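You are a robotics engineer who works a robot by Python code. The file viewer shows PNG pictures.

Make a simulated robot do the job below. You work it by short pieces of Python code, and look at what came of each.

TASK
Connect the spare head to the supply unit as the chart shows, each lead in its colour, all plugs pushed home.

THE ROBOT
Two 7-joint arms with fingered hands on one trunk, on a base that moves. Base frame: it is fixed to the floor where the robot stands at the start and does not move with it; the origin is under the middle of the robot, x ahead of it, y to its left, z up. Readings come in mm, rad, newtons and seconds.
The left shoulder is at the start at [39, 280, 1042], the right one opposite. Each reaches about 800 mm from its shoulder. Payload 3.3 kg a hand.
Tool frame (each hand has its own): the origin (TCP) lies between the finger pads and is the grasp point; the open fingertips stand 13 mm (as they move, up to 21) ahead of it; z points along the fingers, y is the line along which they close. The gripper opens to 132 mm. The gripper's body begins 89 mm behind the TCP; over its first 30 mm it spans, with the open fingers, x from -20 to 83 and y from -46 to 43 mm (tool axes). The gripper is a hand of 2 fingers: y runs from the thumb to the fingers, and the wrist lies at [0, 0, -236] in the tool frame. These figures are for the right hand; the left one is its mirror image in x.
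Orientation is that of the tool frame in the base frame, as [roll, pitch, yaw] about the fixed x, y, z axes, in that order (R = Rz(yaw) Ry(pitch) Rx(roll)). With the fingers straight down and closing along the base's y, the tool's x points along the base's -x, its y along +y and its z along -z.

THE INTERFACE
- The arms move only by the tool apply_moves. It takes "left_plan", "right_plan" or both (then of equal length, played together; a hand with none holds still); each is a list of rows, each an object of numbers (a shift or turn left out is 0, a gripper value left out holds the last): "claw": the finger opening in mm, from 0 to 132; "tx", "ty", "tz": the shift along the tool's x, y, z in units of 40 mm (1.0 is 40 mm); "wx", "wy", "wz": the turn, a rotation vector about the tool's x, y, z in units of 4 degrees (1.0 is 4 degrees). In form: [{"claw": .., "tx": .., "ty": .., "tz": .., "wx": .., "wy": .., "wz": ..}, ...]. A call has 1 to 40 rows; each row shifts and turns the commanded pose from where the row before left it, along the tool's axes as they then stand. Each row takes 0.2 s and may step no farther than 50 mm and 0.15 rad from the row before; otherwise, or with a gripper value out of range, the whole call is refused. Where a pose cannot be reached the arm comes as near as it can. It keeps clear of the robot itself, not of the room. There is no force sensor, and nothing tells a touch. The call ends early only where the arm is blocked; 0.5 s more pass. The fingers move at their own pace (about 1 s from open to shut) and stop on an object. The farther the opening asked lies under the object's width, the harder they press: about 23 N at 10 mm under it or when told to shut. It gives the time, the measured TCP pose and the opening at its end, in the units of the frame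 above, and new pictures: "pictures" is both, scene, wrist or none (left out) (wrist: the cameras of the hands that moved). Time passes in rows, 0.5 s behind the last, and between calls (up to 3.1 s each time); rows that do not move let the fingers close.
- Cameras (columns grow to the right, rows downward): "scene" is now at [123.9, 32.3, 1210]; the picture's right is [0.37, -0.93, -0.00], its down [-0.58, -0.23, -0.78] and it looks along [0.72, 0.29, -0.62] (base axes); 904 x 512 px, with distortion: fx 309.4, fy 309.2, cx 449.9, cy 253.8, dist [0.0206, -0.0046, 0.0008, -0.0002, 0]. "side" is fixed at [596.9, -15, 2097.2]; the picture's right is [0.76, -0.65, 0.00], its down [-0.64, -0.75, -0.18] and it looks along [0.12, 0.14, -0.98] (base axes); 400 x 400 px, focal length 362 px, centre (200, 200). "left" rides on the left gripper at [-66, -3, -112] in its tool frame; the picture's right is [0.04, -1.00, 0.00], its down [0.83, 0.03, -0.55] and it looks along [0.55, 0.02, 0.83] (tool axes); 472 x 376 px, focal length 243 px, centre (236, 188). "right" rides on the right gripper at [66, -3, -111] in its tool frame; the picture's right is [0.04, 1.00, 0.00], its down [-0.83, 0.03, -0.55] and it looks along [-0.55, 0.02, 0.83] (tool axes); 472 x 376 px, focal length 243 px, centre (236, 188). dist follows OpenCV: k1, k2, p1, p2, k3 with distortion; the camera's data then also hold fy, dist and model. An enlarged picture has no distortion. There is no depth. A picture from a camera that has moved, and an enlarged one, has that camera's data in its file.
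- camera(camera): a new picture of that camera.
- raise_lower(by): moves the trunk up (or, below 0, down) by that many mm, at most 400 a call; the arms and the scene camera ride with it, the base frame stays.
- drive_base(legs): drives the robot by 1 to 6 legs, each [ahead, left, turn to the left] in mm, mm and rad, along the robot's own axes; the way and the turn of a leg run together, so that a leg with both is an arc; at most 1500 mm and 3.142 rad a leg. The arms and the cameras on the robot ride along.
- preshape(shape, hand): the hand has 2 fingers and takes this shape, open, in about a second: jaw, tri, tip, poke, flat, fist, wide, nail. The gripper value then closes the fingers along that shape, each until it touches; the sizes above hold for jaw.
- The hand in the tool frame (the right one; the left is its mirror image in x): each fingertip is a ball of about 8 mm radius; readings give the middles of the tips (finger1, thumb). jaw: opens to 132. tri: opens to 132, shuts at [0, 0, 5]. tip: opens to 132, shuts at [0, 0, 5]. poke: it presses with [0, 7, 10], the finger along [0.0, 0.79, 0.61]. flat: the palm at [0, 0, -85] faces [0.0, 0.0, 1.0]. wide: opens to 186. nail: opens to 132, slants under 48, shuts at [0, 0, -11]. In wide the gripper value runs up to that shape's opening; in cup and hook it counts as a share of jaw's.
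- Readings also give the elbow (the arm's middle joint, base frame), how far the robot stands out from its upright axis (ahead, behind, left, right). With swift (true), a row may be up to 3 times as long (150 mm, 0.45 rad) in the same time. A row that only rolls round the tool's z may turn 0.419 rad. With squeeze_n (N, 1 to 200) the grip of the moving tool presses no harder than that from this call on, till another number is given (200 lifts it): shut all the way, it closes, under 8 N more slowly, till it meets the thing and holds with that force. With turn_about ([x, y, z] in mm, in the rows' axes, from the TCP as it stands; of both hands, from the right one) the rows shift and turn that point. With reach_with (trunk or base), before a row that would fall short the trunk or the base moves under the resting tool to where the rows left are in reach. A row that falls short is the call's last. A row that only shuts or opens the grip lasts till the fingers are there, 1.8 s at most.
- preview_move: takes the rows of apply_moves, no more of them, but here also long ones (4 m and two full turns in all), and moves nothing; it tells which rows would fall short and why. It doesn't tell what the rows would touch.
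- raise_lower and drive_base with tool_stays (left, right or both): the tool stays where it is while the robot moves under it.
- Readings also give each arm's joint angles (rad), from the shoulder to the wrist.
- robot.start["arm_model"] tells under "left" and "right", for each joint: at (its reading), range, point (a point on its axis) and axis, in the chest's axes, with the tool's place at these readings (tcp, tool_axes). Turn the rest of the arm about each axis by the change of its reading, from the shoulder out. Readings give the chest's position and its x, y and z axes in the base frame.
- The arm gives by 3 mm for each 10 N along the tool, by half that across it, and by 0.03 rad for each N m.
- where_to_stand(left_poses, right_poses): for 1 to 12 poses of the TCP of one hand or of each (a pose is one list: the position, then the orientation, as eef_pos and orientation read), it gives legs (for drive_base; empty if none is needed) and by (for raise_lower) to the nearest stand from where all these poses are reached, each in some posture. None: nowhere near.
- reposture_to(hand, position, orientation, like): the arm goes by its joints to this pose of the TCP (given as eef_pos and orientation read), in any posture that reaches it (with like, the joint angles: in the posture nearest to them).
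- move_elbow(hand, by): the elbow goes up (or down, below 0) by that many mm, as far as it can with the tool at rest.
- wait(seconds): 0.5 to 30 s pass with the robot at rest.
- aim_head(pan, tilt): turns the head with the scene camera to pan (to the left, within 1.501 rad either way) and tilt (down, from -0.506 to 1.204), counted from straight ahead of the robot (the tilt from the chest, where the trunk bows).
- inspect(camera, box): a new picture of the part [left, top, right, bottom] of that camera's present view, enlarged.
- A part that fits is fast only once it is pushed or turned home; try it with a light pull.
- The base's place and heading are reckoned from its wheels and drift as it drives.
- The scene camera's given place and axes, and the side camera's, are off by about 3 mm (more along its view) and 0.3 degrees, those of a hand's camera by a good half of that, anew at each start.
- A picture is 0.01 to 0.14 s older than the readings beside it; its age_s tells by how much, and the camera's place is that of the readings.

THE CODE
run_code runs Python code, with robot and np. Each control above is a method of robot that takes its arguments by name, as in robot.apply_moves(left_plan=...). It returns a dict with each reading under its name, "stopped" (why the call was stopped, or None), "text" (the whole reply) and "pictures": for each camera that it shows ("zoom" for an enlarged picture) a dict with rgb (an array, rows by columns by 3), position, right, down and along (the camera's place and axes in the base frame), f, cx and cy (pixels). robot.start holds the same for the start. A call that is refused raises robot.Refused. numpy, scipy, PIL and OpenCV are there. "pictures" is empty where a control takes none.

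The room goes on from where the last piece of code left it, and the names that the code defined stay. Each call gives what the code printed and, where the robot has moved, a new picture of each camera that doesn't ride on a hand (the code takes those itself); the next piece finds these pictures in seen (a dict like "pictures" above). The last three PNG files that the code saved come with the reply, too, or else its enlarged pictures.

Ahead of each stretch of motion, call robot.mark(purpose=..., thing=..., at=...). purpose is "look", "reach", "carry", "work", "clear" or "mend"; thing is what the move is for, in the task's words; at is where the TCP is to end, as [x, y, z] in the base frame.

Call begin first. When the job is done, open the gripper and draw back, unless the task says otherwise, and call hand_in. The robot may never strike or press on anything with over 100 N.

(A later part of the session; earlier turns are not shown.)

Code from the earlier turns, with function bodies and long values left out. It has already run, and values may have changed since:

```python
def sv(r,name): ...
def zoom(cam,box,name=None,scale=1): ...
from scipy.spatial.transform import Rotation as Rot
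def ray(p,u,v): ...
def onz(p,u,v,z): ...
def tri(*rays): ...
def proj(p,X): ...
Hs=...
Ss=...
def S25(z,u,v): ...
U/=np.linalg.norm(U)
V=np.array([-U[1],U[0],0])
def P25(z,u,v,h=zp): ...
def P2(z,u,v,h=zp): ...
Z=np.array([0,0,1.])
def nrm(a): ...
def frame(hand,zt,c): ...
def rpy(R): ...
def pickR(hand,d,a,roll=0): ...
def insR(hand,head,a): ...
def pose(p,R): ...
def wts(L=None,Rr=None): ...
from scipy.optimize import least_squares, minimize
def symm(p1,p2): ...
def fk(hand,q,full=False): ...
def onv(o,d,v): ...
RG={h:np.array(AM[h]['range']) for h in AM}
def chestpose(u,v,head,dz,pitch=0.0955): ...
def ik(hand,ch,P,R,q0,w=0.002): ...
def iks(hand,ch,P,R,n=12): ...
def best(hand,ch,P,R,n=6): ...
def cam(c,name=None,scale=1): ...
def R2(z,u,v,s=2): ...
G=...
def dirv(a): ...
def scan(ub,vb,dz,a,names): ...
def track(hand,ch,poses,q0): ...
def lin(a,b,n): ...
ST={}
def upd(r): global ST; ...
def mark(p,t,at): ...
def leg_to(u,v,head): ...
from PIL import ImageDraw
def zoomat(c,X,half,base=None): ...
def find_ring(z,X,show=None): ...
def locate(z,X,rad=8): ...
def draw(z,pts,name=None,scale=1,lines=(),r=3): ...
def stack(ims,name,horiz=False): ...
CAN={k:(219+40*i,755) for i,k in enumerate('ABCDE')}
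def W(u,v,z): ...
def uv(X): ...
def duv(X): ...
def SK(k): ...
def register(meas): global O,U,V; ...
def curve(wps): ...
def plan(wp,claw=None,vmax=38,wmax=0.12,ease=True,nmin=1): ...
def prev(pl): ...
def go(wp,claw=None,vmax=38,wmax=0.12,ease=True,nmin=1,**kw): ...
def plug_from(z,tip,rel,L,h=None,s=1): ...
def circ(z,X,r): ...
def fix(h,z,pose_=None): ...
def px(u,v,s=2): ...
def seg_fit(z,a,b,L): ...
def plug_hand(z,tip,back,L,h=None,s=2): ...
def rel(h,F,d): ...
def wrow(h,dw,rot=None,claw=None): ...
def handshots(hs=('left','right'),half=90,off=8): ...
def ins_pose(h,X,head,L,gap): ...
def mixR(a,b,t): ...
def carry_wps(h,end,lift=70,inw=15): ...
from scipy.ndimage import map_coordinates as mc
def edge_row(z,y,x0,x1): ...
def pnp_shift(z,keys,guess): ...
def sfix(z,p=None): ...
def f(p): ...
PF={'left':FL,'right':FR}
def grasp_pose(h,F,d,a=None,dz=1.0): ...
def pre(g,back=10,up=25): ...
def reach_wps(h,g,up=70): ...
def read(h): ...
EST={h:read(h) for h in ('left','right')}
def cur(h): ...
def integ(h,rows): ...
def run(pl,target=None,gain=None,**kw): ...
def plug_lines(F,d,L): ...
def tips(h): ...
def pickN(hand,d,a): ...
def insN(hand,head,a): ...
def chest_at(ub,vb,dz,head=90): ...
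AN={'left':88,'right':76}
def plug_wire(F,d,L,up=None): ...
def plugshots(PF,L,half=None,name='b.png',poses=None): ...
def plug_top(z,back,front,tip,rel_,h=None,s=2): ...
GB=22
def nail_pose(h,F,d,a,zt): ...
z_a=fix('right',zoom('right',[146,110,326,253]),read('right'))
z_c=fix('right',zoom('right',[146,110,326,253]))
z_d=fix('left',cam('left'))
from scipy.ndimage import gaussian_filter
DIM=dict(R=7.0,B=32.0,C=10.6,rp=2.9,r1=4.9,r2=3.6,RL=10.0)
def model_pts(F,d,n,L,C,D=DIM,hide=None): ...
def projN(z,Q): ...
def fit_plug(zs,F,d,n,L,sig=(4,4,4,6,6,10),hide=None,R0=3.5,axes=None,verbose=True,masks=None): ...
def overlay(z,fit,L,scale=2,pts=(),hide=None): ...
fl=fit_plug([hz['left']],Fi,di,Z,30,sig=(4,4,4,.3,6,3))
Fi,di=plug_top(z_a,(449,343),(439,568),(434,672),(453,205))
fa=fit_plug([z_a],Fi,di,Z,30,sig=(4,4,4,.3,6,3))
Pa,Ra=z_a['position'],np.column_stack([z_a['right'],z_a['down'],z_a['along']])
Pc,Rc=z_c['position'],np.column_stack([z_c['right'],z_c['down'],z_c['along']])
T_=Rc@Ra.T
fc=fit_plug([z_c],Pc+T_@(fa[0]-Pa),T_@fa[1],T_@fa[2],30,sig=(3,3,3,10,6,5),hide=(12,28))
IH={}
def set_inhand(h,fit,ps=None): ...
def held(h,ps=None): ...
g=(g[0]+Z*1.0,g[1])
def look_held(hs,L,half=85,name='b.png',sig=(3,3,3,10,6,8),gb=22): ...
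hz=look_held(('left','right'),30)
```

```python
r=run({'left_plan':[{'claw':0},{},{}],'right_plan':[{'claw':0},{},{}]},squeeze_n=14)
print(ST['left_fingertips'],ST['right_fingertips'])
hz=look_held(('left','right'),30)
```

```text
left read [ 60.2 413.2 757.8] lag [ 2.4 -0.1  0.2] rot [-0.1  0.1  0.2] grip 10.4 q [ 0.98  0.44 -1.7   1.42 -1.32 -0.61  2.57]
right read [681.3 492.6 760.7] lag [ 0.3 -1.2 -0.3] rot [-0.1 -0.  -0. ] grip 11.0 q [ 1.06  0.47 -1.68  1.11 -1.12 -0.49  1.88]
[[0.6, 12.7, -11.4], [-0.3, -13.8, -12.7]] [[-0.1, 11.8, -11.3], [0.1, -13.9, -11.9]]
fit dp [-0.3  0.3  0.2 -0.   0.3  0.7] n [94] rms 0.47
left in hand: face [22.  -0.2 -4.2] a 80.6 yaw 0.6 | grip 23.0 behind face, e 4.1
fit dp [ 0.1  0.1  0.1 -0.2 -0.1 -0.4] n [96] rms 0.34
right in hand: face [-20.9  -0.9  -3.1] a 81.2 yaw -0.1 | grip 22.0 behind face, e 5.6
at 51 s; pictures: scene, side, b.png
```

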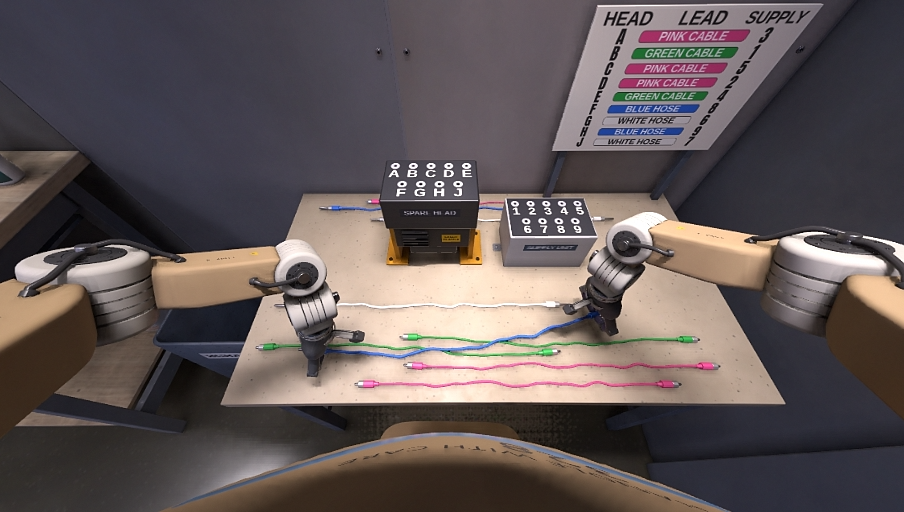

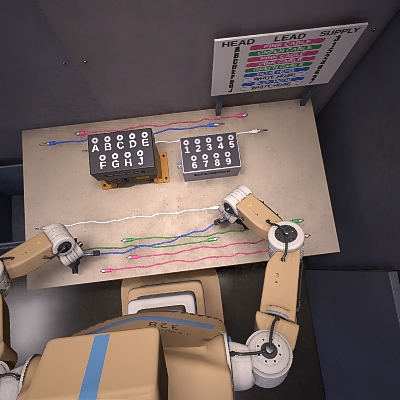

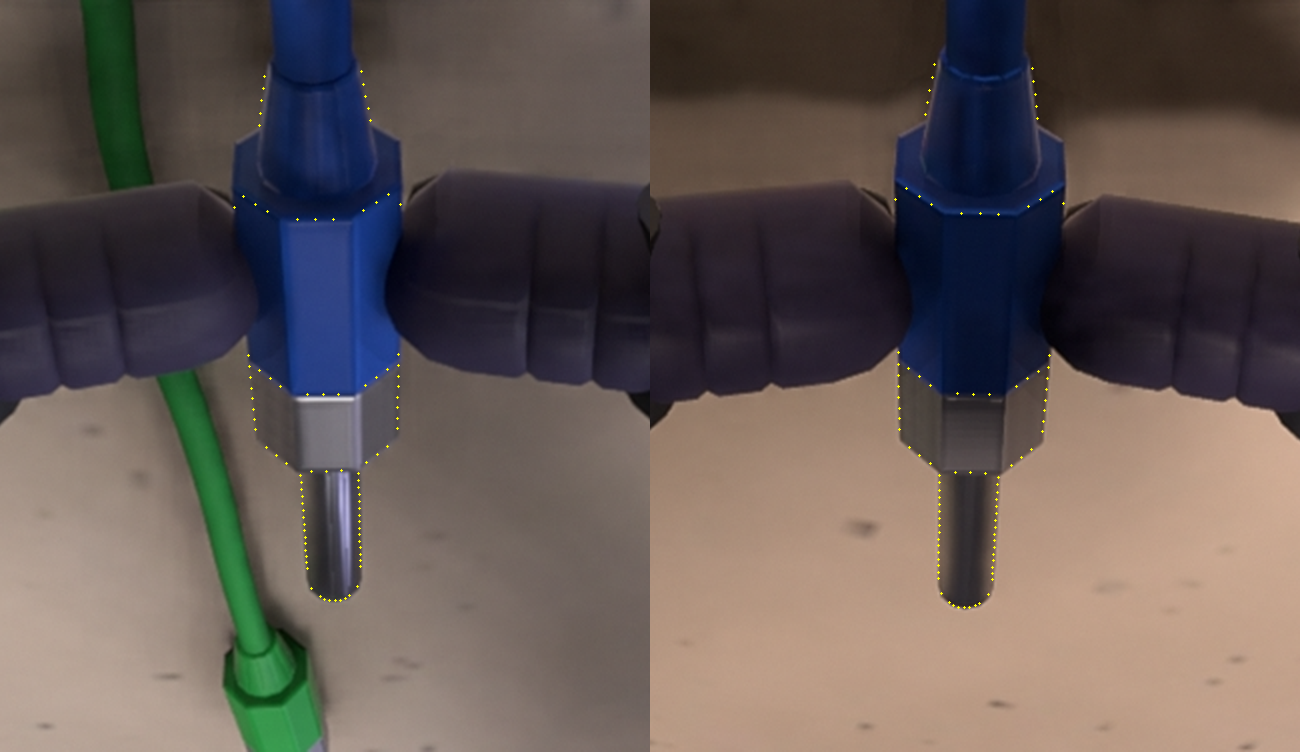

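```python
def place_pose(h,Gp,d,a,zc):
    """tool pose with the held plug's grip point at Gp (height zc), pointing along d, hand tilt a"""
    R=pickN(h,d,a); F,dd,n=IH[h]; return np.r_[Gp[:2],zc]-R@(F-dd*22),R
e={'left':place_pose('left',W(86,492,0),-U,79,746.0),'right':place_pose('right',W(707,492,0),U,79,745.0)}
wp={}
for h in e:
    P,R=cur(h); m=(P+e[h][0])/2; m[2]=812
    wp[h]=[(np.r_[(P+(e[h][0]-P)*.1)[:2],795],mixR(R,e[h][1],.1)),(m,mixR(R,e[h][1],.5)),(e[h][0]+Z*45,e[h][1])]
mark('carry','blue hose',e['left'][0])
r=go(wp,vmax=22)
b0=sfix(cam('scene')); z=zoom('scene',[250,250,680,420],'a.png',1.6)
```

```text
left read [ 85.4 490.1 783.1] lag [ 0.6 -2.4 -0.2] rot [-0.1  0.3 -0.1] grip 10.1 q [ 1.19  0.28 -1.87  1.13 -1.21 -0.29  2.48]
right read [709.6 491.9 783. ] lag [ 0.6 -0.9 -0.8] rot [-0.1  0.2  0.1] grip 11.0 q [ 1.09  0.55 -1.61  1.09 -1.2  -0.4   2.08]
at 54 s; pictures: scene, side, a.png
```

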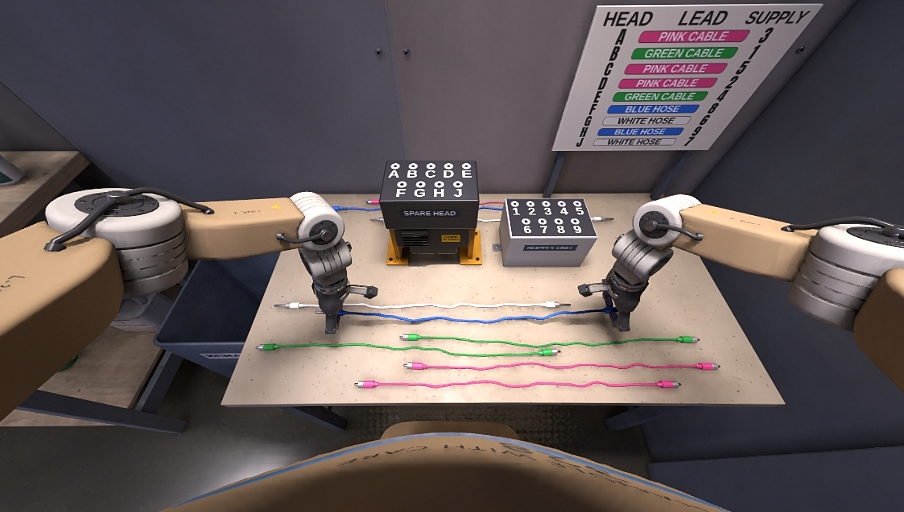

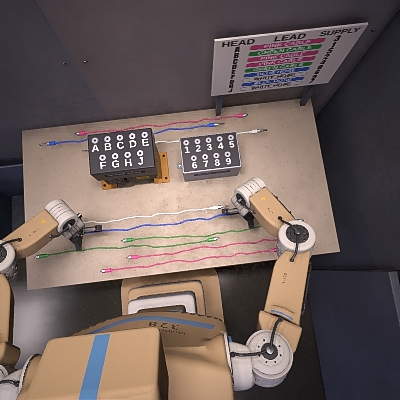

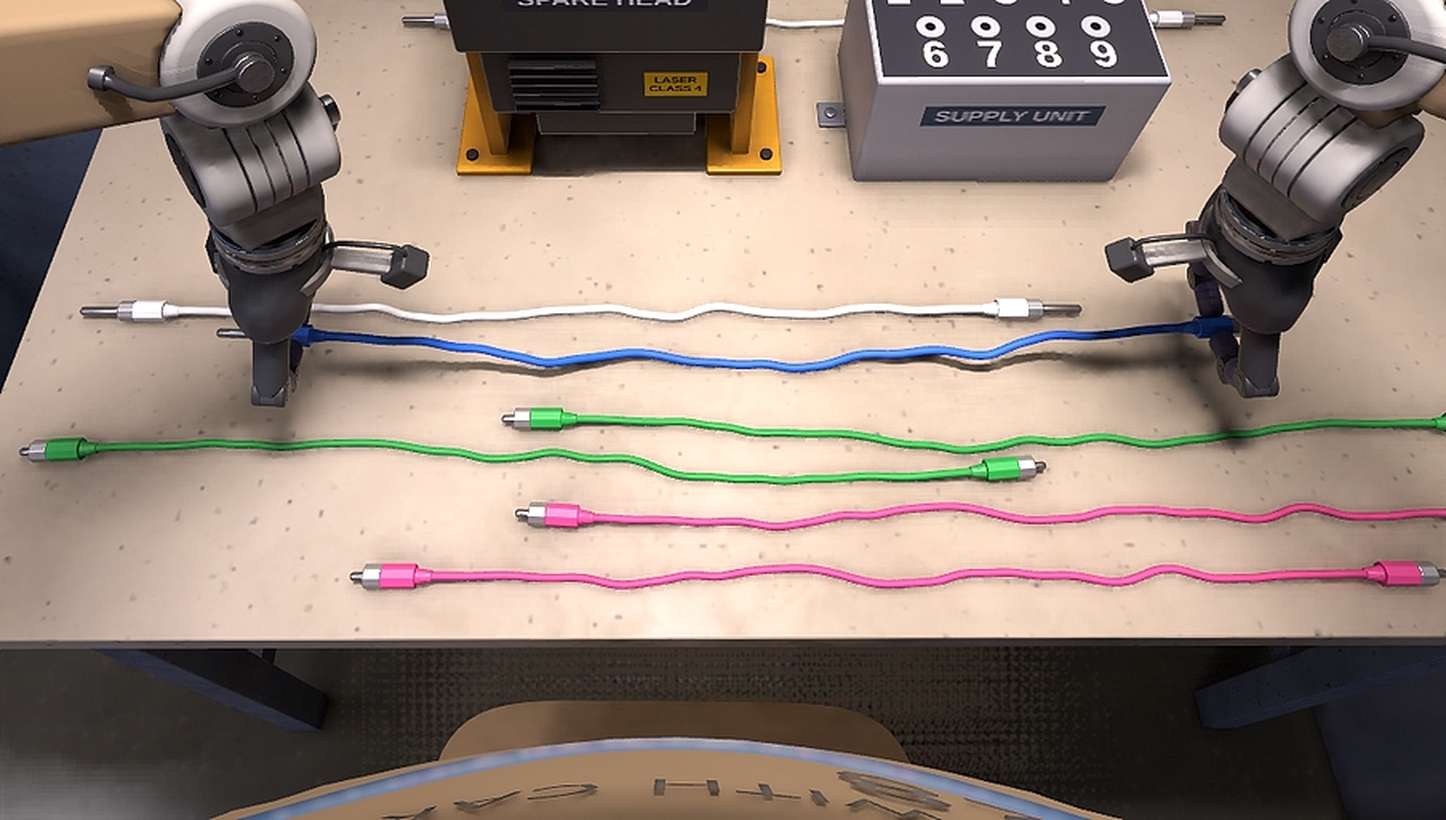

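```python
mark('carry','blue hose',e['left'][0])
r=go({h:[e[h]] for h in e},vmax=16)
mark('clear','blue hose',e['left'][0]+Z*80)
pl_=plan({h:[(e[h][0]+Z*80,e[h][1])] for h in e},vmax=30)
for k in pl_: pl_[k]=[{'claw':23}]+pl_[k]
r=run(pl_,gain=0.5)
def seq_margin(h,ch,poses,q0):
    path=[]
    for a,b in zip(poses[:-1],poses[1:]): path+=lin(a,b,5)
    o=track(h,ch,[poses[0]]*4+path,q0)[3:]
    return min(x[1] for x in o),max(x[2] for x in o)
def test(ub,vb,dz,n,kh,hh,ks,hs_):
    ch=chest_at(ub,vb,dz); s='%s:'%n
    for h,(u,v,an),k,hd in zip(('left','right'),G[n],(kh,ks),(hh,hs_)):
        pk=(W(u,v,737),pickN(h,dirv(an),76)); R=insN(h,hd,80); S=SK(k)
        poses=[pk,(pk[0]+Z*80,pk[1]),(S+Z*170-V*100,R),(S+Z*150+V*50,R),(S+Z*60+V*50,R),(S+Z*22,R)]
        m,er=seq_margin(h,ch,poses,ST[h+'_joint angles']); s+=' %s %.2f/%.0f'%(k,m,er)
    return s
for ub,vb,dz in [(450,130,200),(490,130,200),(490,130,160),(470,130,230)]:
    print(ub,vb,dz,test(ub,vb,dz,'g1','E',70,'4',105),test(ub,vb,dz,'p1','D',68,'2',100),test(ub,vb,dz,'p2','C',68,'5',112),test(ub,vb,dz,'g2','B',68,'1',70))
```

```text
left read [ 85.  491.9 738.4] lag [ 0.2 -0.5  0.1] rot [-0.   0.2  0. ] grip 10.1 q [ 1.09  0.2  -1.91  0.89 -1.08 -0.26  2.35]
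right read [710.2 492.4 737. ] lag [ 1.1 -0.4 -1.8] rot [-0.1  0.2  0.1] grip 10.8 q [ 1.01  0.45 -1.65  0.85 -1.05 -0.35  1.94]
left read [ 86.1 490.7 817.8] lag [ 1.2 -1.8 -0.5] rot [0.1 0.2 0. ] grip 21.2 q [ 1.26  0.33 -1.83  1.27 -1.3  -0.29  2.57]
right read [709.3 492.5 818.8] lag [ 0.3 -0.4  0. ] rot [-0.   0.2  0.1] grip 23.8 q [ 1.16  0.6  -1.59  1.23 -1.31 -0.4   2.17]
450 130 200 g1: E -0.24/11 4 0.12/1 p1: D -0.28/13 2 -0.00/1 p2: C -0.24/10 5 -0.11/3 g2: B -0.13/2 1 -0.30/30
490 130 200 g1: E -0.21/8 4 0.02/1 p1: D -0.24/9 2 -0.09/3 p2: C -0.18/6 5 -0.20/6 g2: B -0.08/1 1 -0.30/30
490 130 160 g1: E -0.27/13 4 -0.11/2 p1: D -0.28/12 2 -0.19/7 p2: C -0.23/9 5 -0.24/9 g2: B -0.18/4 1 -0.33/41
470 130 230 g1: E -0.17/6 4 0.19/0 p1: D -0.22/8 2 0.10/1 p2: C -0.17/5 5 -0.10/3 g2: B -0.02/1 1 -0.26/34
at 58 s; pictures: scene, side
```

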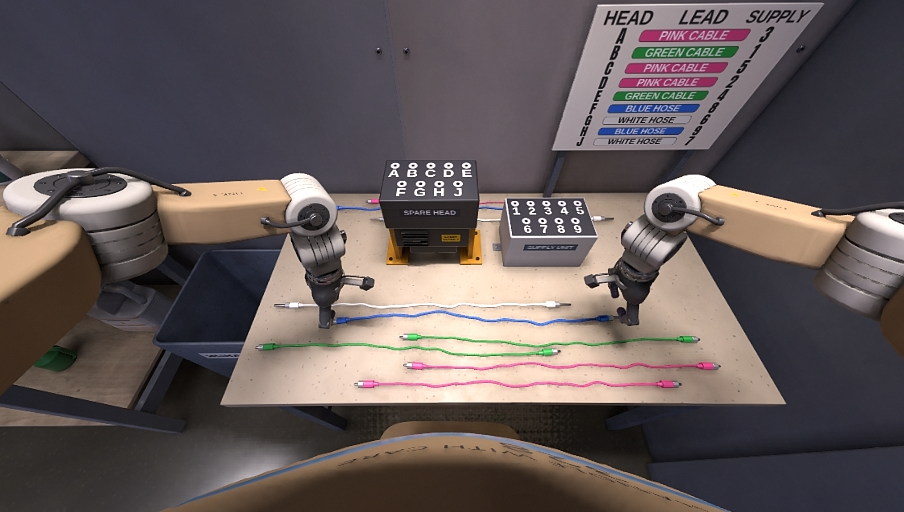

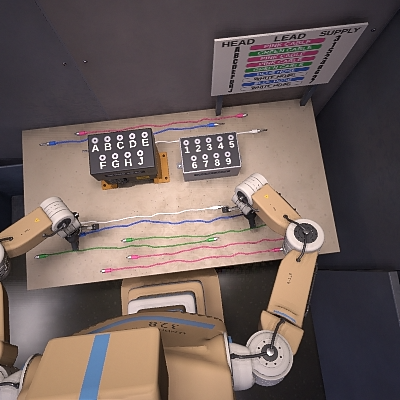

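```python
def detail(ub,vb,dz,n,kh,hh,ks,hs_,a=76,q0=None):
    ch=chest_at(ub,vb,dz)
    for h,(u,v,an),k,hd in zip(('left','right'),G[n],(kh,ks),(hh,hs_)):
        pk=(W(u,v,737),pickN(h,dirv(an),a)); R=insN(h,hd,a+4); S=SK(k)
        poses=[pk,(pk[0]+Z*60,mixR(pk[1],R,.15)),(S+Z*170-V*100,R),(S+Z*150+V*50,R),(S+Z*60+V*50,R),(S+Z*22,R)]
        path=[]
        for a_,b_ in zip(poses[:-1],poses[1:]): path+=lin(a_,b_,6)
        o=track(h,ch,[poses[0]]*6+path,ST[h+'_joint angles'] if q0 is None else q0)[5:]
        print(h,k)
        for i in (0,6,8,10,12,18,24,30): print('   ',i,o[i][0],'%.2f %.0f'%o[i][1:])
detail(490,130,230,'g1','E',70,'4',105)
detail(490,130,200,'g1','E',70,'4',105,q0=[0.1,0.1,-0.2,1.6,0,-1.75,0])
```

```text
left E
    0 [ 1.16  0.24 -1.97  1.38 -1.23 -0.41  2.78] 0.22 0
    6 [ 1.13  0.58 -1.7   1.84 -1.28 -0.61  2.93] 0.07 0
    8 [ 0.99  0.82 -1.19  2.15 -1.21 -0.67  3.03] -0.03 1
    10 [ 0.67  0.7  -0.61  2.26 -1.12 -0.86  3.02] -0.02 2
    12 [ 0.6   0.44 -0.68  2.19 -0.1  -1.08  2.34] 0.32 1
    18 [ 0.85  0.27 -0.67  1.47 -0.15 -0.65  2.3 ] 0.67 0
    24 [ 0.74  0.25 -0.76  1.3   0.03 -0.42  2.21] 0.65 0
    30 [ 0.57  0.31 -0.81  1.47  0.16 -0.43  2.15] 0.71 0
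right 4
    0 [ 1.05  0.73 -1.77  1.46 -1.14 -0.51  2.34] 0.33 0
    6 [ 1.13  1.06 -1.73  1.84 -1.   -0.47  2.43] 0.47 0
    8 [ 1.1   1.19 -1.59  2.06 -0.65 -0.48  2.64] 0.36 0
    10 [ 0.93  1.1  -1.51  2.15 -0.07 -0.7   2.64] 0.36 0
    12 [ 0.74  0.63 -1.45  1.98  0.82 -0.79  2.16] 0.54 0
    18 [ 0.92  0.39 -1.27  1.24  0.3  -0.46  2.58] 0.42 0
    24 [ 0.8   0.2  -1.25  0.82  0.41 -0.15  2.56] 0.45 0
    30 [ 0.65  0.25 -1.26  0.95  0.53 -0.16  2.47] 0.53 0
left E
    0 [ 0.16  0.18 -0.58  1.68  0.07 -1.82  0.47] 0.19 0
    6 [ 0.    0.14 -0.34  2.03  0.15 -1.86  0.36] 0.15 0
    8 [ 0.12 -0.1  -0.15  2.26  0.39 -1.9   0.24] 0.11 0
    10 [ 0.29 -0.22 -0.21  2.32  0.76 -1.74  0.29] 0.18 0
    12 [ 0.36 -0.37 -0.27  2.22  0.33 -1.24  1.02] 0.03 2
    18 [ 0.74 -0.07 -0.16  1.5  -0.27 -0.8   1.79] 0.33 0
    24 [ 0.63  0.01 -0.29  1.38 -0.16 -0.54  1.8 ] 0.41 0
    30 [ 0.44  0.07 -0.36  1.57 -0.08 -0.53  1.8 ] 0.47 0
right 4
    0 [ 0.01  0.25 -0.06  1.72  0.06 -1.72  0.04] 0.29 0
    6 [-0.01  0.04  0.3   1.99  0.14 -1.83 -0.24] 0.17 0
    8 [ 0.17 -0.23  0.37  2.15  0.47 -1.88 -0.32] 0.12 0
    10 [ 0.3  -0.38  0.17  2.19  1.31 -1.72 -0.64] 0.02 1
    12 [ 0.99 -0.78  1.08  1.96  1.74 -1.76 -1.5 ] -0.37 23
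    18 [ 1.75 -0.54  2.66  1.34 -0.11 -0.93 -0.9 ] -0.14 2
    24 [ 1.41 -0.48  2.55  1.02 -0.3  -0.88 -0.79] -0.08 1
    30 [ 1.31 -0.53  2.6   1.12 -0.54 -1.01 -0.64] -0.13 2
at 58 s; pictures: none, as the robot has not moved
```

```python
def midR(h,Rpick,Rins,tp,ty):
    """part tp of the tipping and part ty of the swing from the pick to the upright orientation"""
    dl=IH[h][1] if h in IH else None
    d=Rpick@(Rins.T@-Z); ax=np.cross(d,-Z); ang=np.arctan2(np.linalg.norm(ax),d@-Z); ax=nrm(ax)
    Rp=Rot.from_rotvec(ax*ang).as_matrix(); psi=Rot.from_matrix(Rins@(Rp@Rpick).T).as_rotvec()
    return Rot.from_rotvec(psi*ty).as_matrix()@Rot.from_rotvec(ax*ang*tp).as_matrix()@Rpick
def test(ub,vb,dz,n,kh,hh,ks,hs_,tp=.6,ty=.15,show=False):
    ch=chest_at(ub,vb,dz); s='%s:'%n
    for h,(u,v,an),k,hd in zip(('left','right'),G[n],(kh,ks),(hh,hs_)):
        pk=(W(u,v,737),pickN(h,dirv(an),76)); R=insN(h,hd,80); S=SK(k); top=S+Z*160-V*70
        poses=[pk,(pk[0]+Z*50,midR(h,pk[1],R,.15,0)),((pk[0]+top)/2+V*30,midR(h,pk[1],R,tp,ty)),(top,R),(S+Z*140+V*45,R),(S+Z*60+V*45,R),(S+Z*22,R)]
        path=[]
        for a_,b_ in zip(poses[:-1],poses[1:]): path+=lin(a_,b_,4)
        o=track(h,ch,[poses[0]]*6+path,ST[h+'_joint angles'])[5:]
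        i=int(np.argmin([x[1] for x in o])); j=int(np.argmin(np.minimum(o[i][0]-RG[h][:,0],RG[h][:,1]-o[i][0])))
        s+=' %s %.2f@%d/j%d e%.0f'%(k,o[i][1],i,j+1,max(x[2] for x in o))
    return s
for ub,vb,dz in [(470,130,260),(470,130,230),(470,110,230),(420,130,240)]:
    print(ub,vb,dz,test(ub,vb,dz,'g1','E',70,'4',105),test(ub,vb,dz,'p1','D',68,'2',100),test(ub,vb,dz,'p2','C',68,'5',112),test(ub,vb,dz,'g2','B',68,'1',72))
```

```text
470 130 260 g1: E 0.23@10/j7 e0 4 0.43@0/j5 e0 p1: D 0.15@1/j7 e0 2 0.17@21/j2 e4 p2: C 0.20@11/j7 e0 5 0.30@0/j5 e0 g2: B 0.15@11/j7 e0 1 -0.17@24/j7 e39
470 130 230 g1: E 0.14@11/j7 e0 4 0.35@0/j5 e0 p1: D 0.01@0/j7 e1 2 0.35@20/j2 e0 p2: C 0.08@0/j7 e1 5 0.18@0/j7 e0 g2: B 0.08@11/j7 e0 1 -0.14@24/j7 e29
470 110 230 g1: E 0.15@11/j7 e0 4 0.35@0/j5 e0 p1: D 0.07@0/j7 e0 2 0.22@20/j2 e2 p2: C 0.11@11/j7 e0 5 0.23@0/j7 e0 g2: B 0.10@11/j7 e0 1 -0.16@24/j7 e38
420 130 240 g1: E 0.18@10/j7 e1 4 0.42@11/j7 e0 p1: D 0.02@2/j7 e1 2 0.43@10/j7 e0 p2: C 0.00@0/j7 e1 5 0.34@0/j5 e0 g2: B 0.11@11/j7 e0 1 -0.11@24/j7 e20
at 58 s; pictures: none, as the robot has not moved
```

```python
def base_uv():
    x,y,th=ST['robot x, y, heading']; return uv(np.array([x,y,0]))[:2],np.degrees(th-np.arctan2(U[1],U[0]))
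def resync():
    for h in ('left','right'): EST[h]=read(h)
def rereg(keys=None,rad=14,show=True):
    b0=sfix(cam('scene')); zh=sfix(zoomat('scene',SK('H')+V*20-U*20,76,b0)); zs=sfix(zoomat('scene',SK('8')+V*20-U*20,76,b0)); m={}
    for k in (keys or CAN):
        X,s=locate(zh if k in Hs else zs,SK(k),rad)
        if s>380: m[k]=X
    register(m); print('base',base_uv())
    if show: stack([draw(zh,[SK(k) for k in Hs]),draw(zs,[SK(k) for k in Ss])],'a.png')
print(base_uv())
mark('reach','green cable',W(256,447,737))
r=upd(robot.drive_base(legs=[leg_to(452,126,90)])); resync()
rereg()
b0=sfix(cam('scene')); zl=sfix(zoomat('scene',W(256,440,745),76,b0)); zr=sfix(zoomat('scene',W(884,440,745),76,b0))
stack([draw(zl,[]),draw(zr,[])],'c.png')
```

```text
(array([336.89,  95.8 ]), np.float64(88.86071022615533))
frame [  7.27 -15.82   0.  ] -30.913150885904294 res {'A': [-0.1, -0.0], 'B': [0.1, 0.0], 'C': [0.2, 0.0], 'D': [0.1, -0.0], 'E': [0.3, 0.1], 'F': [0.1, -0.0], 'G': [0.1, -0.0], 'H': [0.2, 0.1], 'J': [0.3, 0.1], '1': [-0.4, -0.1], '2': [-0.2, -0.1], '3': [-0.2, 0.0], '4': [-0.2, 0.0], '5': [0.0, 0.1], '6': [-0.2, -0.1], '7': [-0.1, -0.1], '8': [-0.1, -0.0], '9': [0.0, 0.0]}
base (array([456.43, 126.  ]), np.float64(90.50076157950991))
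at 60 s; pictures: scene, side, a.png, c.png
```

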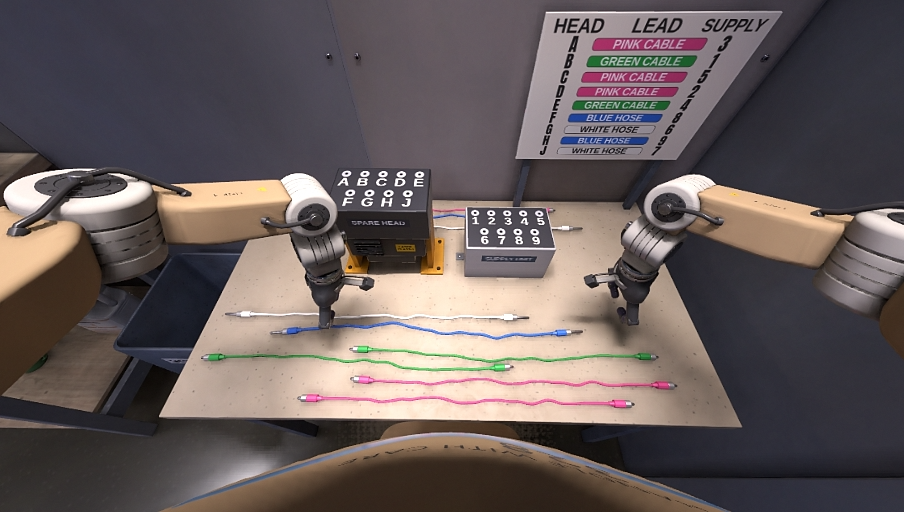

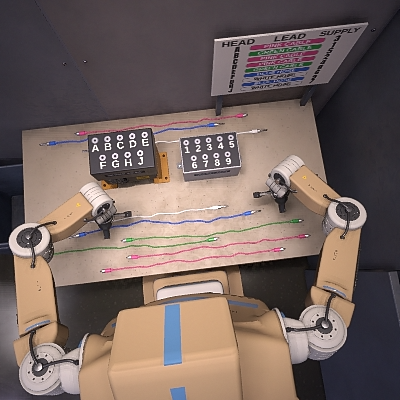

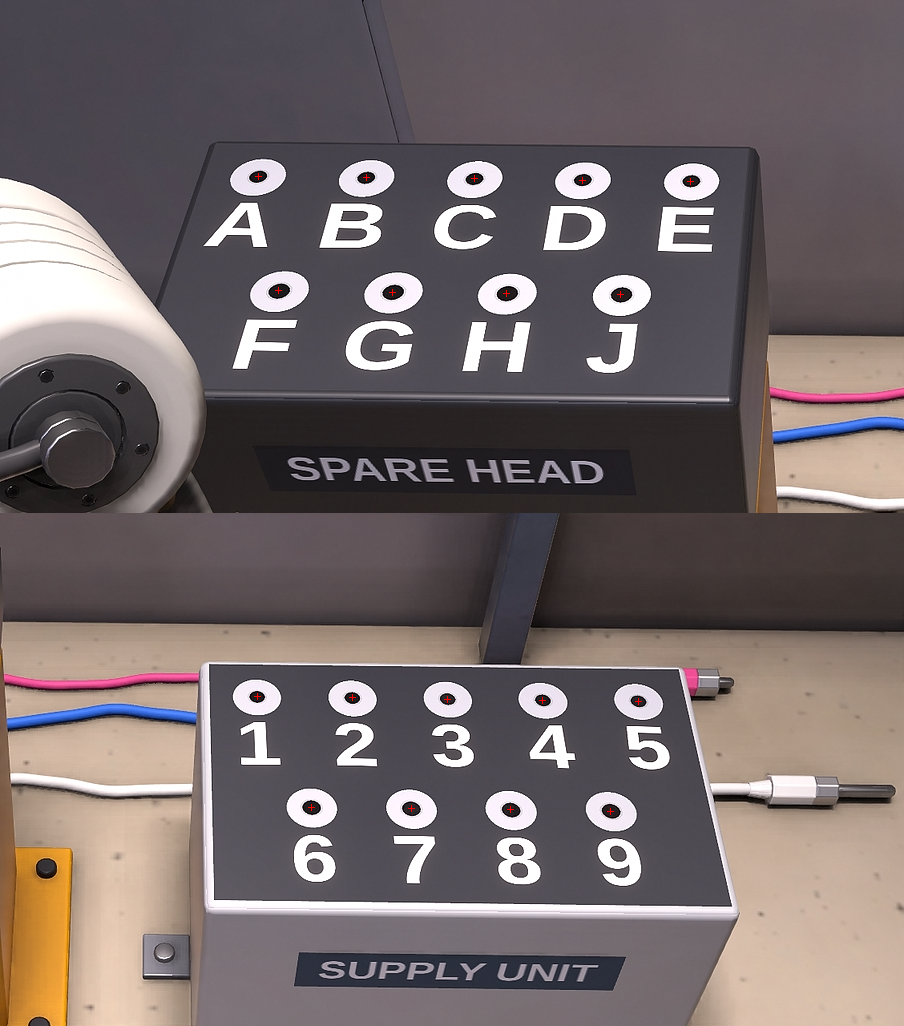

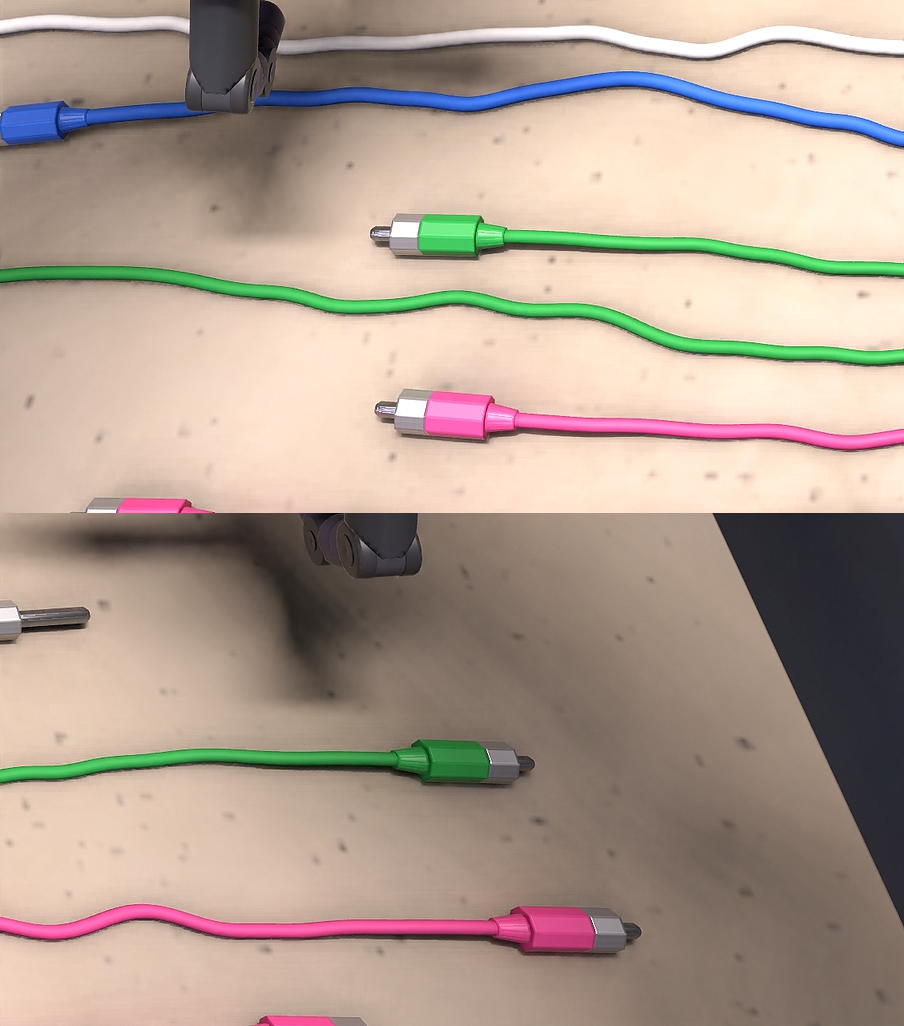

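```python
ZP=745.3
def plug_scene(z,tip,rel_,L):
    F,d=plug_from(z,tip,rel_,L); ft=fit_plug([z],F,d,Z,L,sig=(3,3,.3,.3,4,3),R0=2.5); print('  face',uv(ft[0]),'ang %.1f'%np.degrees(np.arctan2(ft[1]@V,ft[1]@U))); return ft
def nail_pose(h,F,d,a=76,dz=None,side=0):
    R=pickN(h,nrm(d-Z*(d@Z)),a); dz={'left':1.0,'right':2.3}[h] if dz is None else dz
    return F-d*GB-R@np.array([0,-0.5,-12.])+Z*dz+R[:,1]*side,R
def pre_shots(PF,L,half=80,tilt=.5):
    out={}; ims=[]
    for h in PF:
        F,d,n=PF[h]; z=fix(h,zoomat(h,F+d*(L-42)/2,half,fix(h,cam(h))))
        ft=fit_plug([z],F,d,n,L,sig=(4,4,2,tilt,5,4),R0=4.5); ft=fit_plug([z],*ft,L,sig=(4,4,2,tilt,5,4),R0=2); PF[h]=ft; out[h]=z
        print(h,'face',uv(ft[0]),'ang %.1f'%np.degrees(np.arctan2(ft[1]@V,ft[1]@U)),'n',duv(ft[2]))
        ims.append(overlay(z,ft,L).crop((100,0,850,752)))
    stack(ims,'b.png',True); return out
LC=9.5
PF={'left':plug_scene(zl,(370,234),(505,237),LC),'right':plug_scene(zr,(535,764-513),(393,760-513),LC)}
gp={h:nail_pose(h,*PF[h][:2]) for h in PF}
mark('reach','green cable',gp['left'][0])
r=go({h:[(gp[h][0]+Z*45,gp[h][1]),(gp[h][0]+Z*18,gp[h][1])] for h in gp},{'left':20,'right':24},vmax=30,gain=0.6)
hz=pre_shots(PF,LC)
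```

```text
len 51.5 ang 179.7 tip [224.05 447.89 745.3 ]
fit dp [ 0.  -0.3 -0.   0.1 -0.5  0. ] n [101] rms 0.54
  face [233.52 448.28 745.26] ang 179.3
len 52.7 ang -0.6 tip [915.01 443.42 745.3 ]
fit dp [-0.4  0.2 -0.   0.   0.2 -0.2] n [97] rms 0.53
  face [904.49 443.78 745.29] ang -0.4
left read [253.  448.5 751.2] lag [ 0.3 -0.1 -1.4] rot [-0.  -0.1 -0.1] grip 21.4 q [ 1.07  0.14 -1.89  1.22 -1.26 -0.46  2.7 ]
right read [884.8 443.4 755.3] lag [-0.6 -1.   1.3] rot [-0.3 -0.2  0.1] grip 24.1 q [ 0.93  0.82 -1.62  1.42 -1.1  -0.55  2.15]
fit dp [-0.4  0.9  1.4 -0.1  0.6  2.6] n [86] rms 0.51
fit dp [ 0.   0.  -0.  -0.   0.   0.2] n [86] rms 0.47
left face [233.89 447.17 746.7 ] ang 179.9 n [0.   0.05 1.  ]
fit dp [ 1.3 -1.4 -1.2  0.1 -0.4 -0.3] n [85] rms 0.50
fit dp [ 0.1 -0.  -0.1  0.   0.  -0.2] n [85] rms 0.47
right face [905.93 442.26 743.97] ang -0.8 n [0.   0.01 1.  ]
at 62 s; pictures: scene, side, b.png
```

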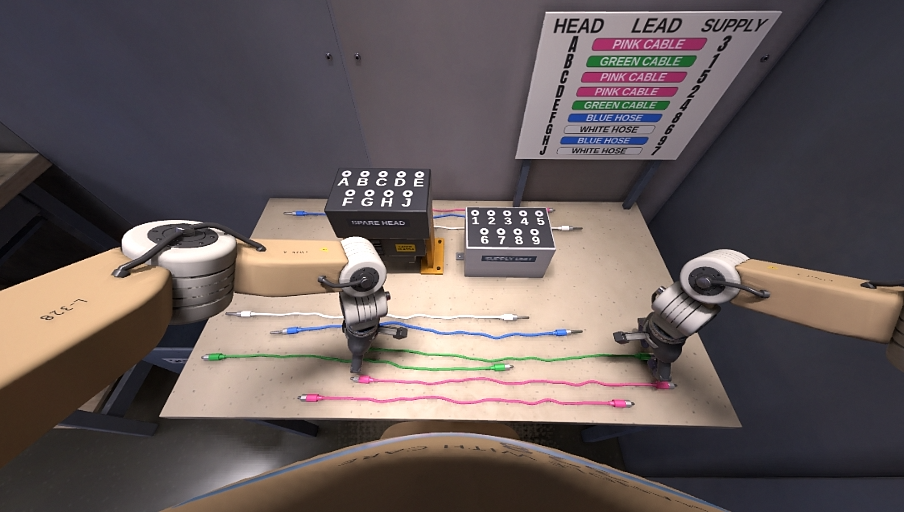

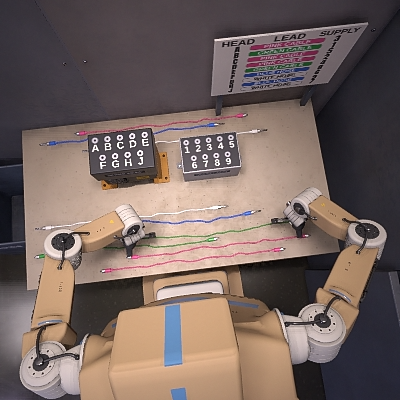

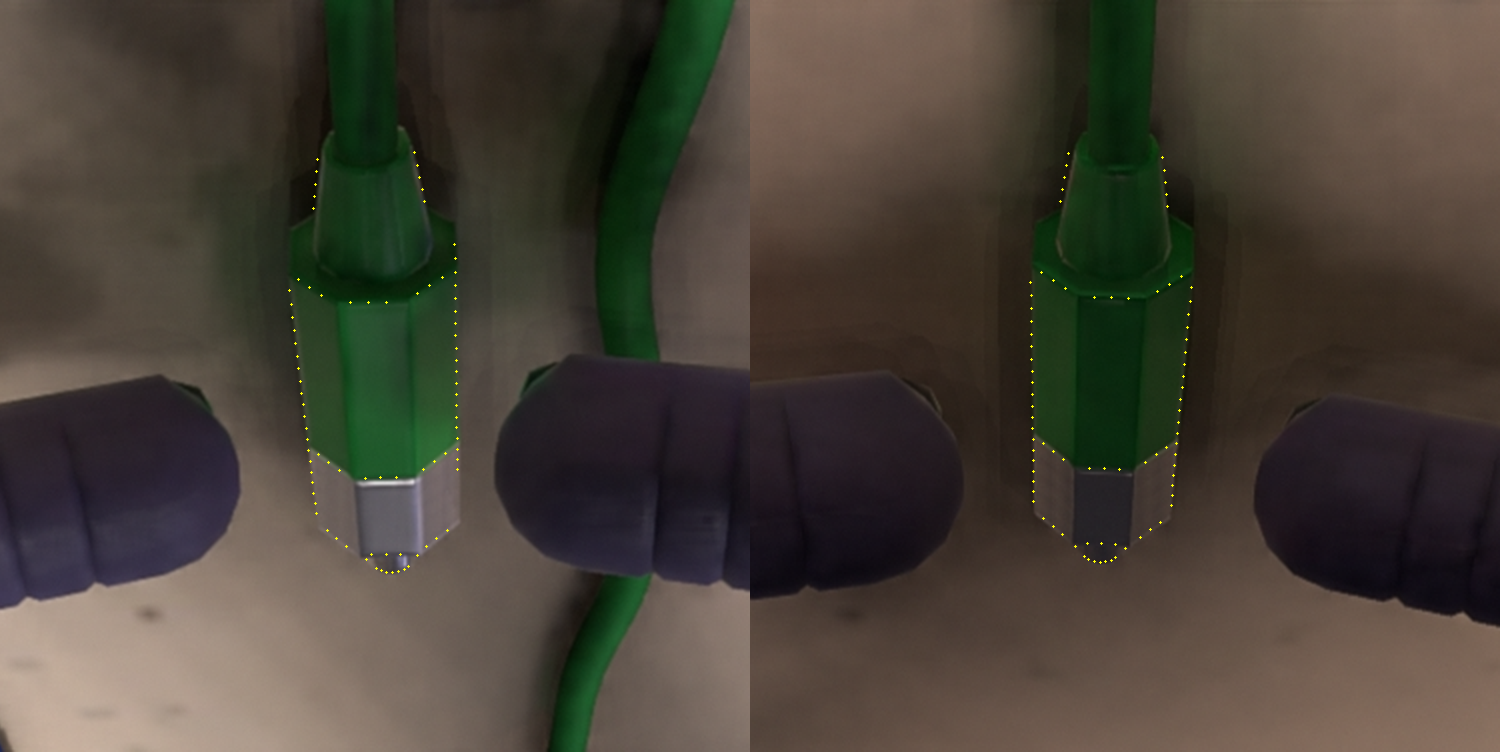

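```python
def grab(PF,L,what,side={},a={},look=True):
    gp={h:nail_pose(h,*PF[h][:2],a=a.get(h,76),side=side.get(h,0)) for h in PF}
    mark('reach',what,list(gp.values())[0][0])
    go({h:[(gp[h][0]+Z*8,gp[h][1]),gp[h]] for h in gp},vmax=9)
    for h in PF: set_inhand(h,PF[h],read(h))
    run({h+'_plan':[{'claw':0}] for h in PF},squeeze_n=5)
    if look: return look_held(list(PF),L)
hz=grab(PF,LC,'green cable',side={'left':1.8})
```

```text
left read [252.6 448.4 739.1] lag [-0.4 -1.1  3.1] rot [-0.1 -0.1 -0.3] grip 22.1 q [ 1.04  0.12 -1.9   1.14 -1.22 -0.45  2.66]
right read [885.  442.2 737.7] lag [-1.9 -0.8  3. ] rot [-0.   0.  -0.1] grip 25.2 q [ 0.9   0.79 -1.63  1.34 -1.03 -0.54  2.1 ]
left in hand: face [19.9 -1.4 -2.9] a 76.2 yaw -0.3 | grip 21.5 behind face, e 4.2
right in hand: face [-21.8   0.4  -1. ] a 75.8 yaw 0.1 | grip 23.9 behind face, e 5.3
left read [252.3 448.1 738. ] lag [-0.7 -1.4  2. ] rot [-0.1 -0.1 -0.3] grip 11.5 q [ 1.04  0.12 -1.9   1.15 -1.22 -0.45  2.66]
right read [885.1 442.  737.2] lag [-1.8 -1.   2.5] rot [-0.   0.  -0.1] grip 13.1 q [ 0.9   0.79 -1.63  1.34 -1.03 -0.54  2.1 ]
fit dp [ 1.   0.6 -0.  -0.6  0.1 -1.1] n [52] rms 0.43
left in hand: face [20.9 -1.9 -2.9] a 76.9 yaw -0.4 | grip 22.5 behind face, e 4.2
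fit dp [ 1.1 -1.7  0.7 -0.9  0.4  0.8] n [53] rms 0.43
right in hand: face [-23.1  -1.1  -1.7] a 76.7 yaw 0.5 | grip 24.9 behind face, e 4.7
at 64 s; pictures: scene, side, b.png
```

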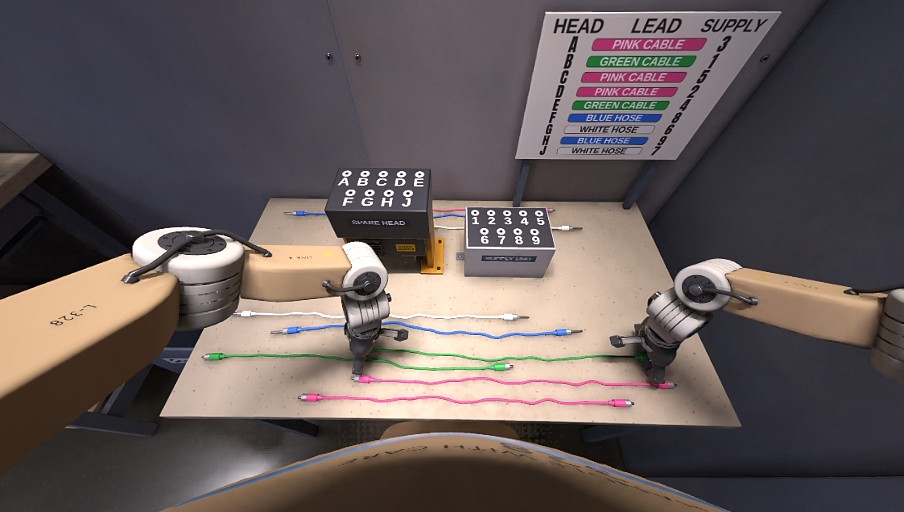

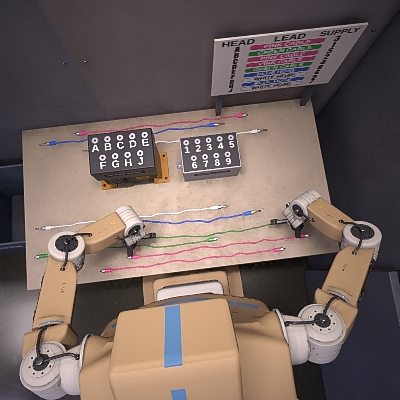

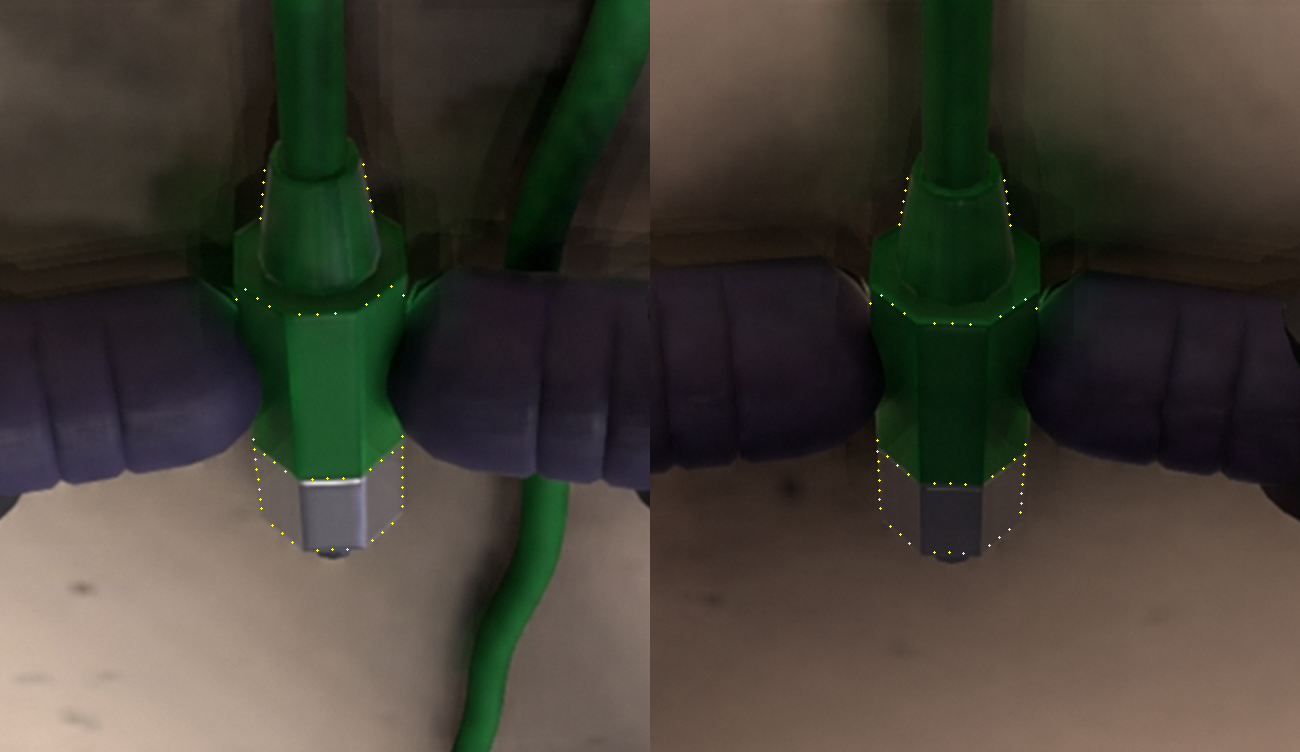

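```python
def upR(h,head):
    d=IH[h][1]; sx=1 if h=='left' else -1; a=np.degrees(np.arctan2(d[0]*sx,d[2]))
    R0=insN(h,head,a); dw=R0@d; ax=np.cross(dw,-Z); s=np.linalg.norm(ax)
    return (Rot.from_rotvec(ax/s*np.arcsin(min(1,s))).as_matrix() if s>1e-9 else np.eye(3))@R0
def up_pose(h,X,head):
    """tool pose with the held plug upright and its front face at X"""
    R=upR(h,head); return X-R@IH[h][0],R
def lift(hs,what):
    mark('carry',what,cur(hs[0])[0]+Z*22)
    run({h+'_plan':[wrow(h,Z*6),wrow(h,Z*8),wrow(h,Z*8+U*(2 if h=='left' else -2))] for h in hs},gain=0.3)
def carry_path(h,top,tp=.6,ty=.15):
    P,R=cur(h); sg=1 if h=='left' else -1
    m=(P+top[0])/2; m=m+V*(min(uv(m)[1],560)-uv(m)[1])+Z*15
    return [(P+Z*45+U*sg*8+V*8,midR(h,R,top[1],.12,0)),(m,midR(h,R,top[1],tp,ty)),top]
lift(['left','right'],'green cable')
hz=look_held(['left','right'],LC)
top={'left':up_pose('left',W(325,690,1135),68),'right':up_pose('right',W(735,690,1050),105)}
pl_=plan({h:carry_path(h,top[h]) for h in top},vmax=34,wmax=.11); prev(pl_)
```

```text
left read [254.7 447.8 758.7] lag [-0.3 -1.7  0.7] rot [ 0.1 -0.1 -0.1] grip 10.7 q [ 1.09  0.14 -1.9   1.25 -1.28 -0.44  2.75]
right read [885.  441.6 758.2] lag [ 0.1 -1.4  1.5] rot [-0.   0.  -0.1] grip 11.6 q [ 0.95  0.83 -1.65  1.44 -1.1  -0.54  2.18]
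fit dp [ 0.2 -0.  -0.8 -1.6 -1.7 -2.4] n [52] rms 0.51
left in hand: face [21.1 -1.3 -2.6] a 78.5 yaw 1.3 | grip 22.5 behind face, e 5.0
fit dp [ 0.   0.1 -0.7 -2.4  0.2 -0. ] n [55] rms 0.39
right in hand: face [-23.2  -1.   -1.9] a 79.2 yaw 0.7 | grip 24.7 behind face, e 5.6
rows 23 | every row is in reach
left fingertips at the last pose, as now bent (base frame): [[628.0, 417.0, 1158.0], [644.0, 397.0, 1159.0]]
right fingertips at the last pose, as now bent (base frame): [[1003.0, 190.0, 1074.0], [977.0, 197.0, 1075.0]]
at 65 s; pictures: scene, side, b.png
```

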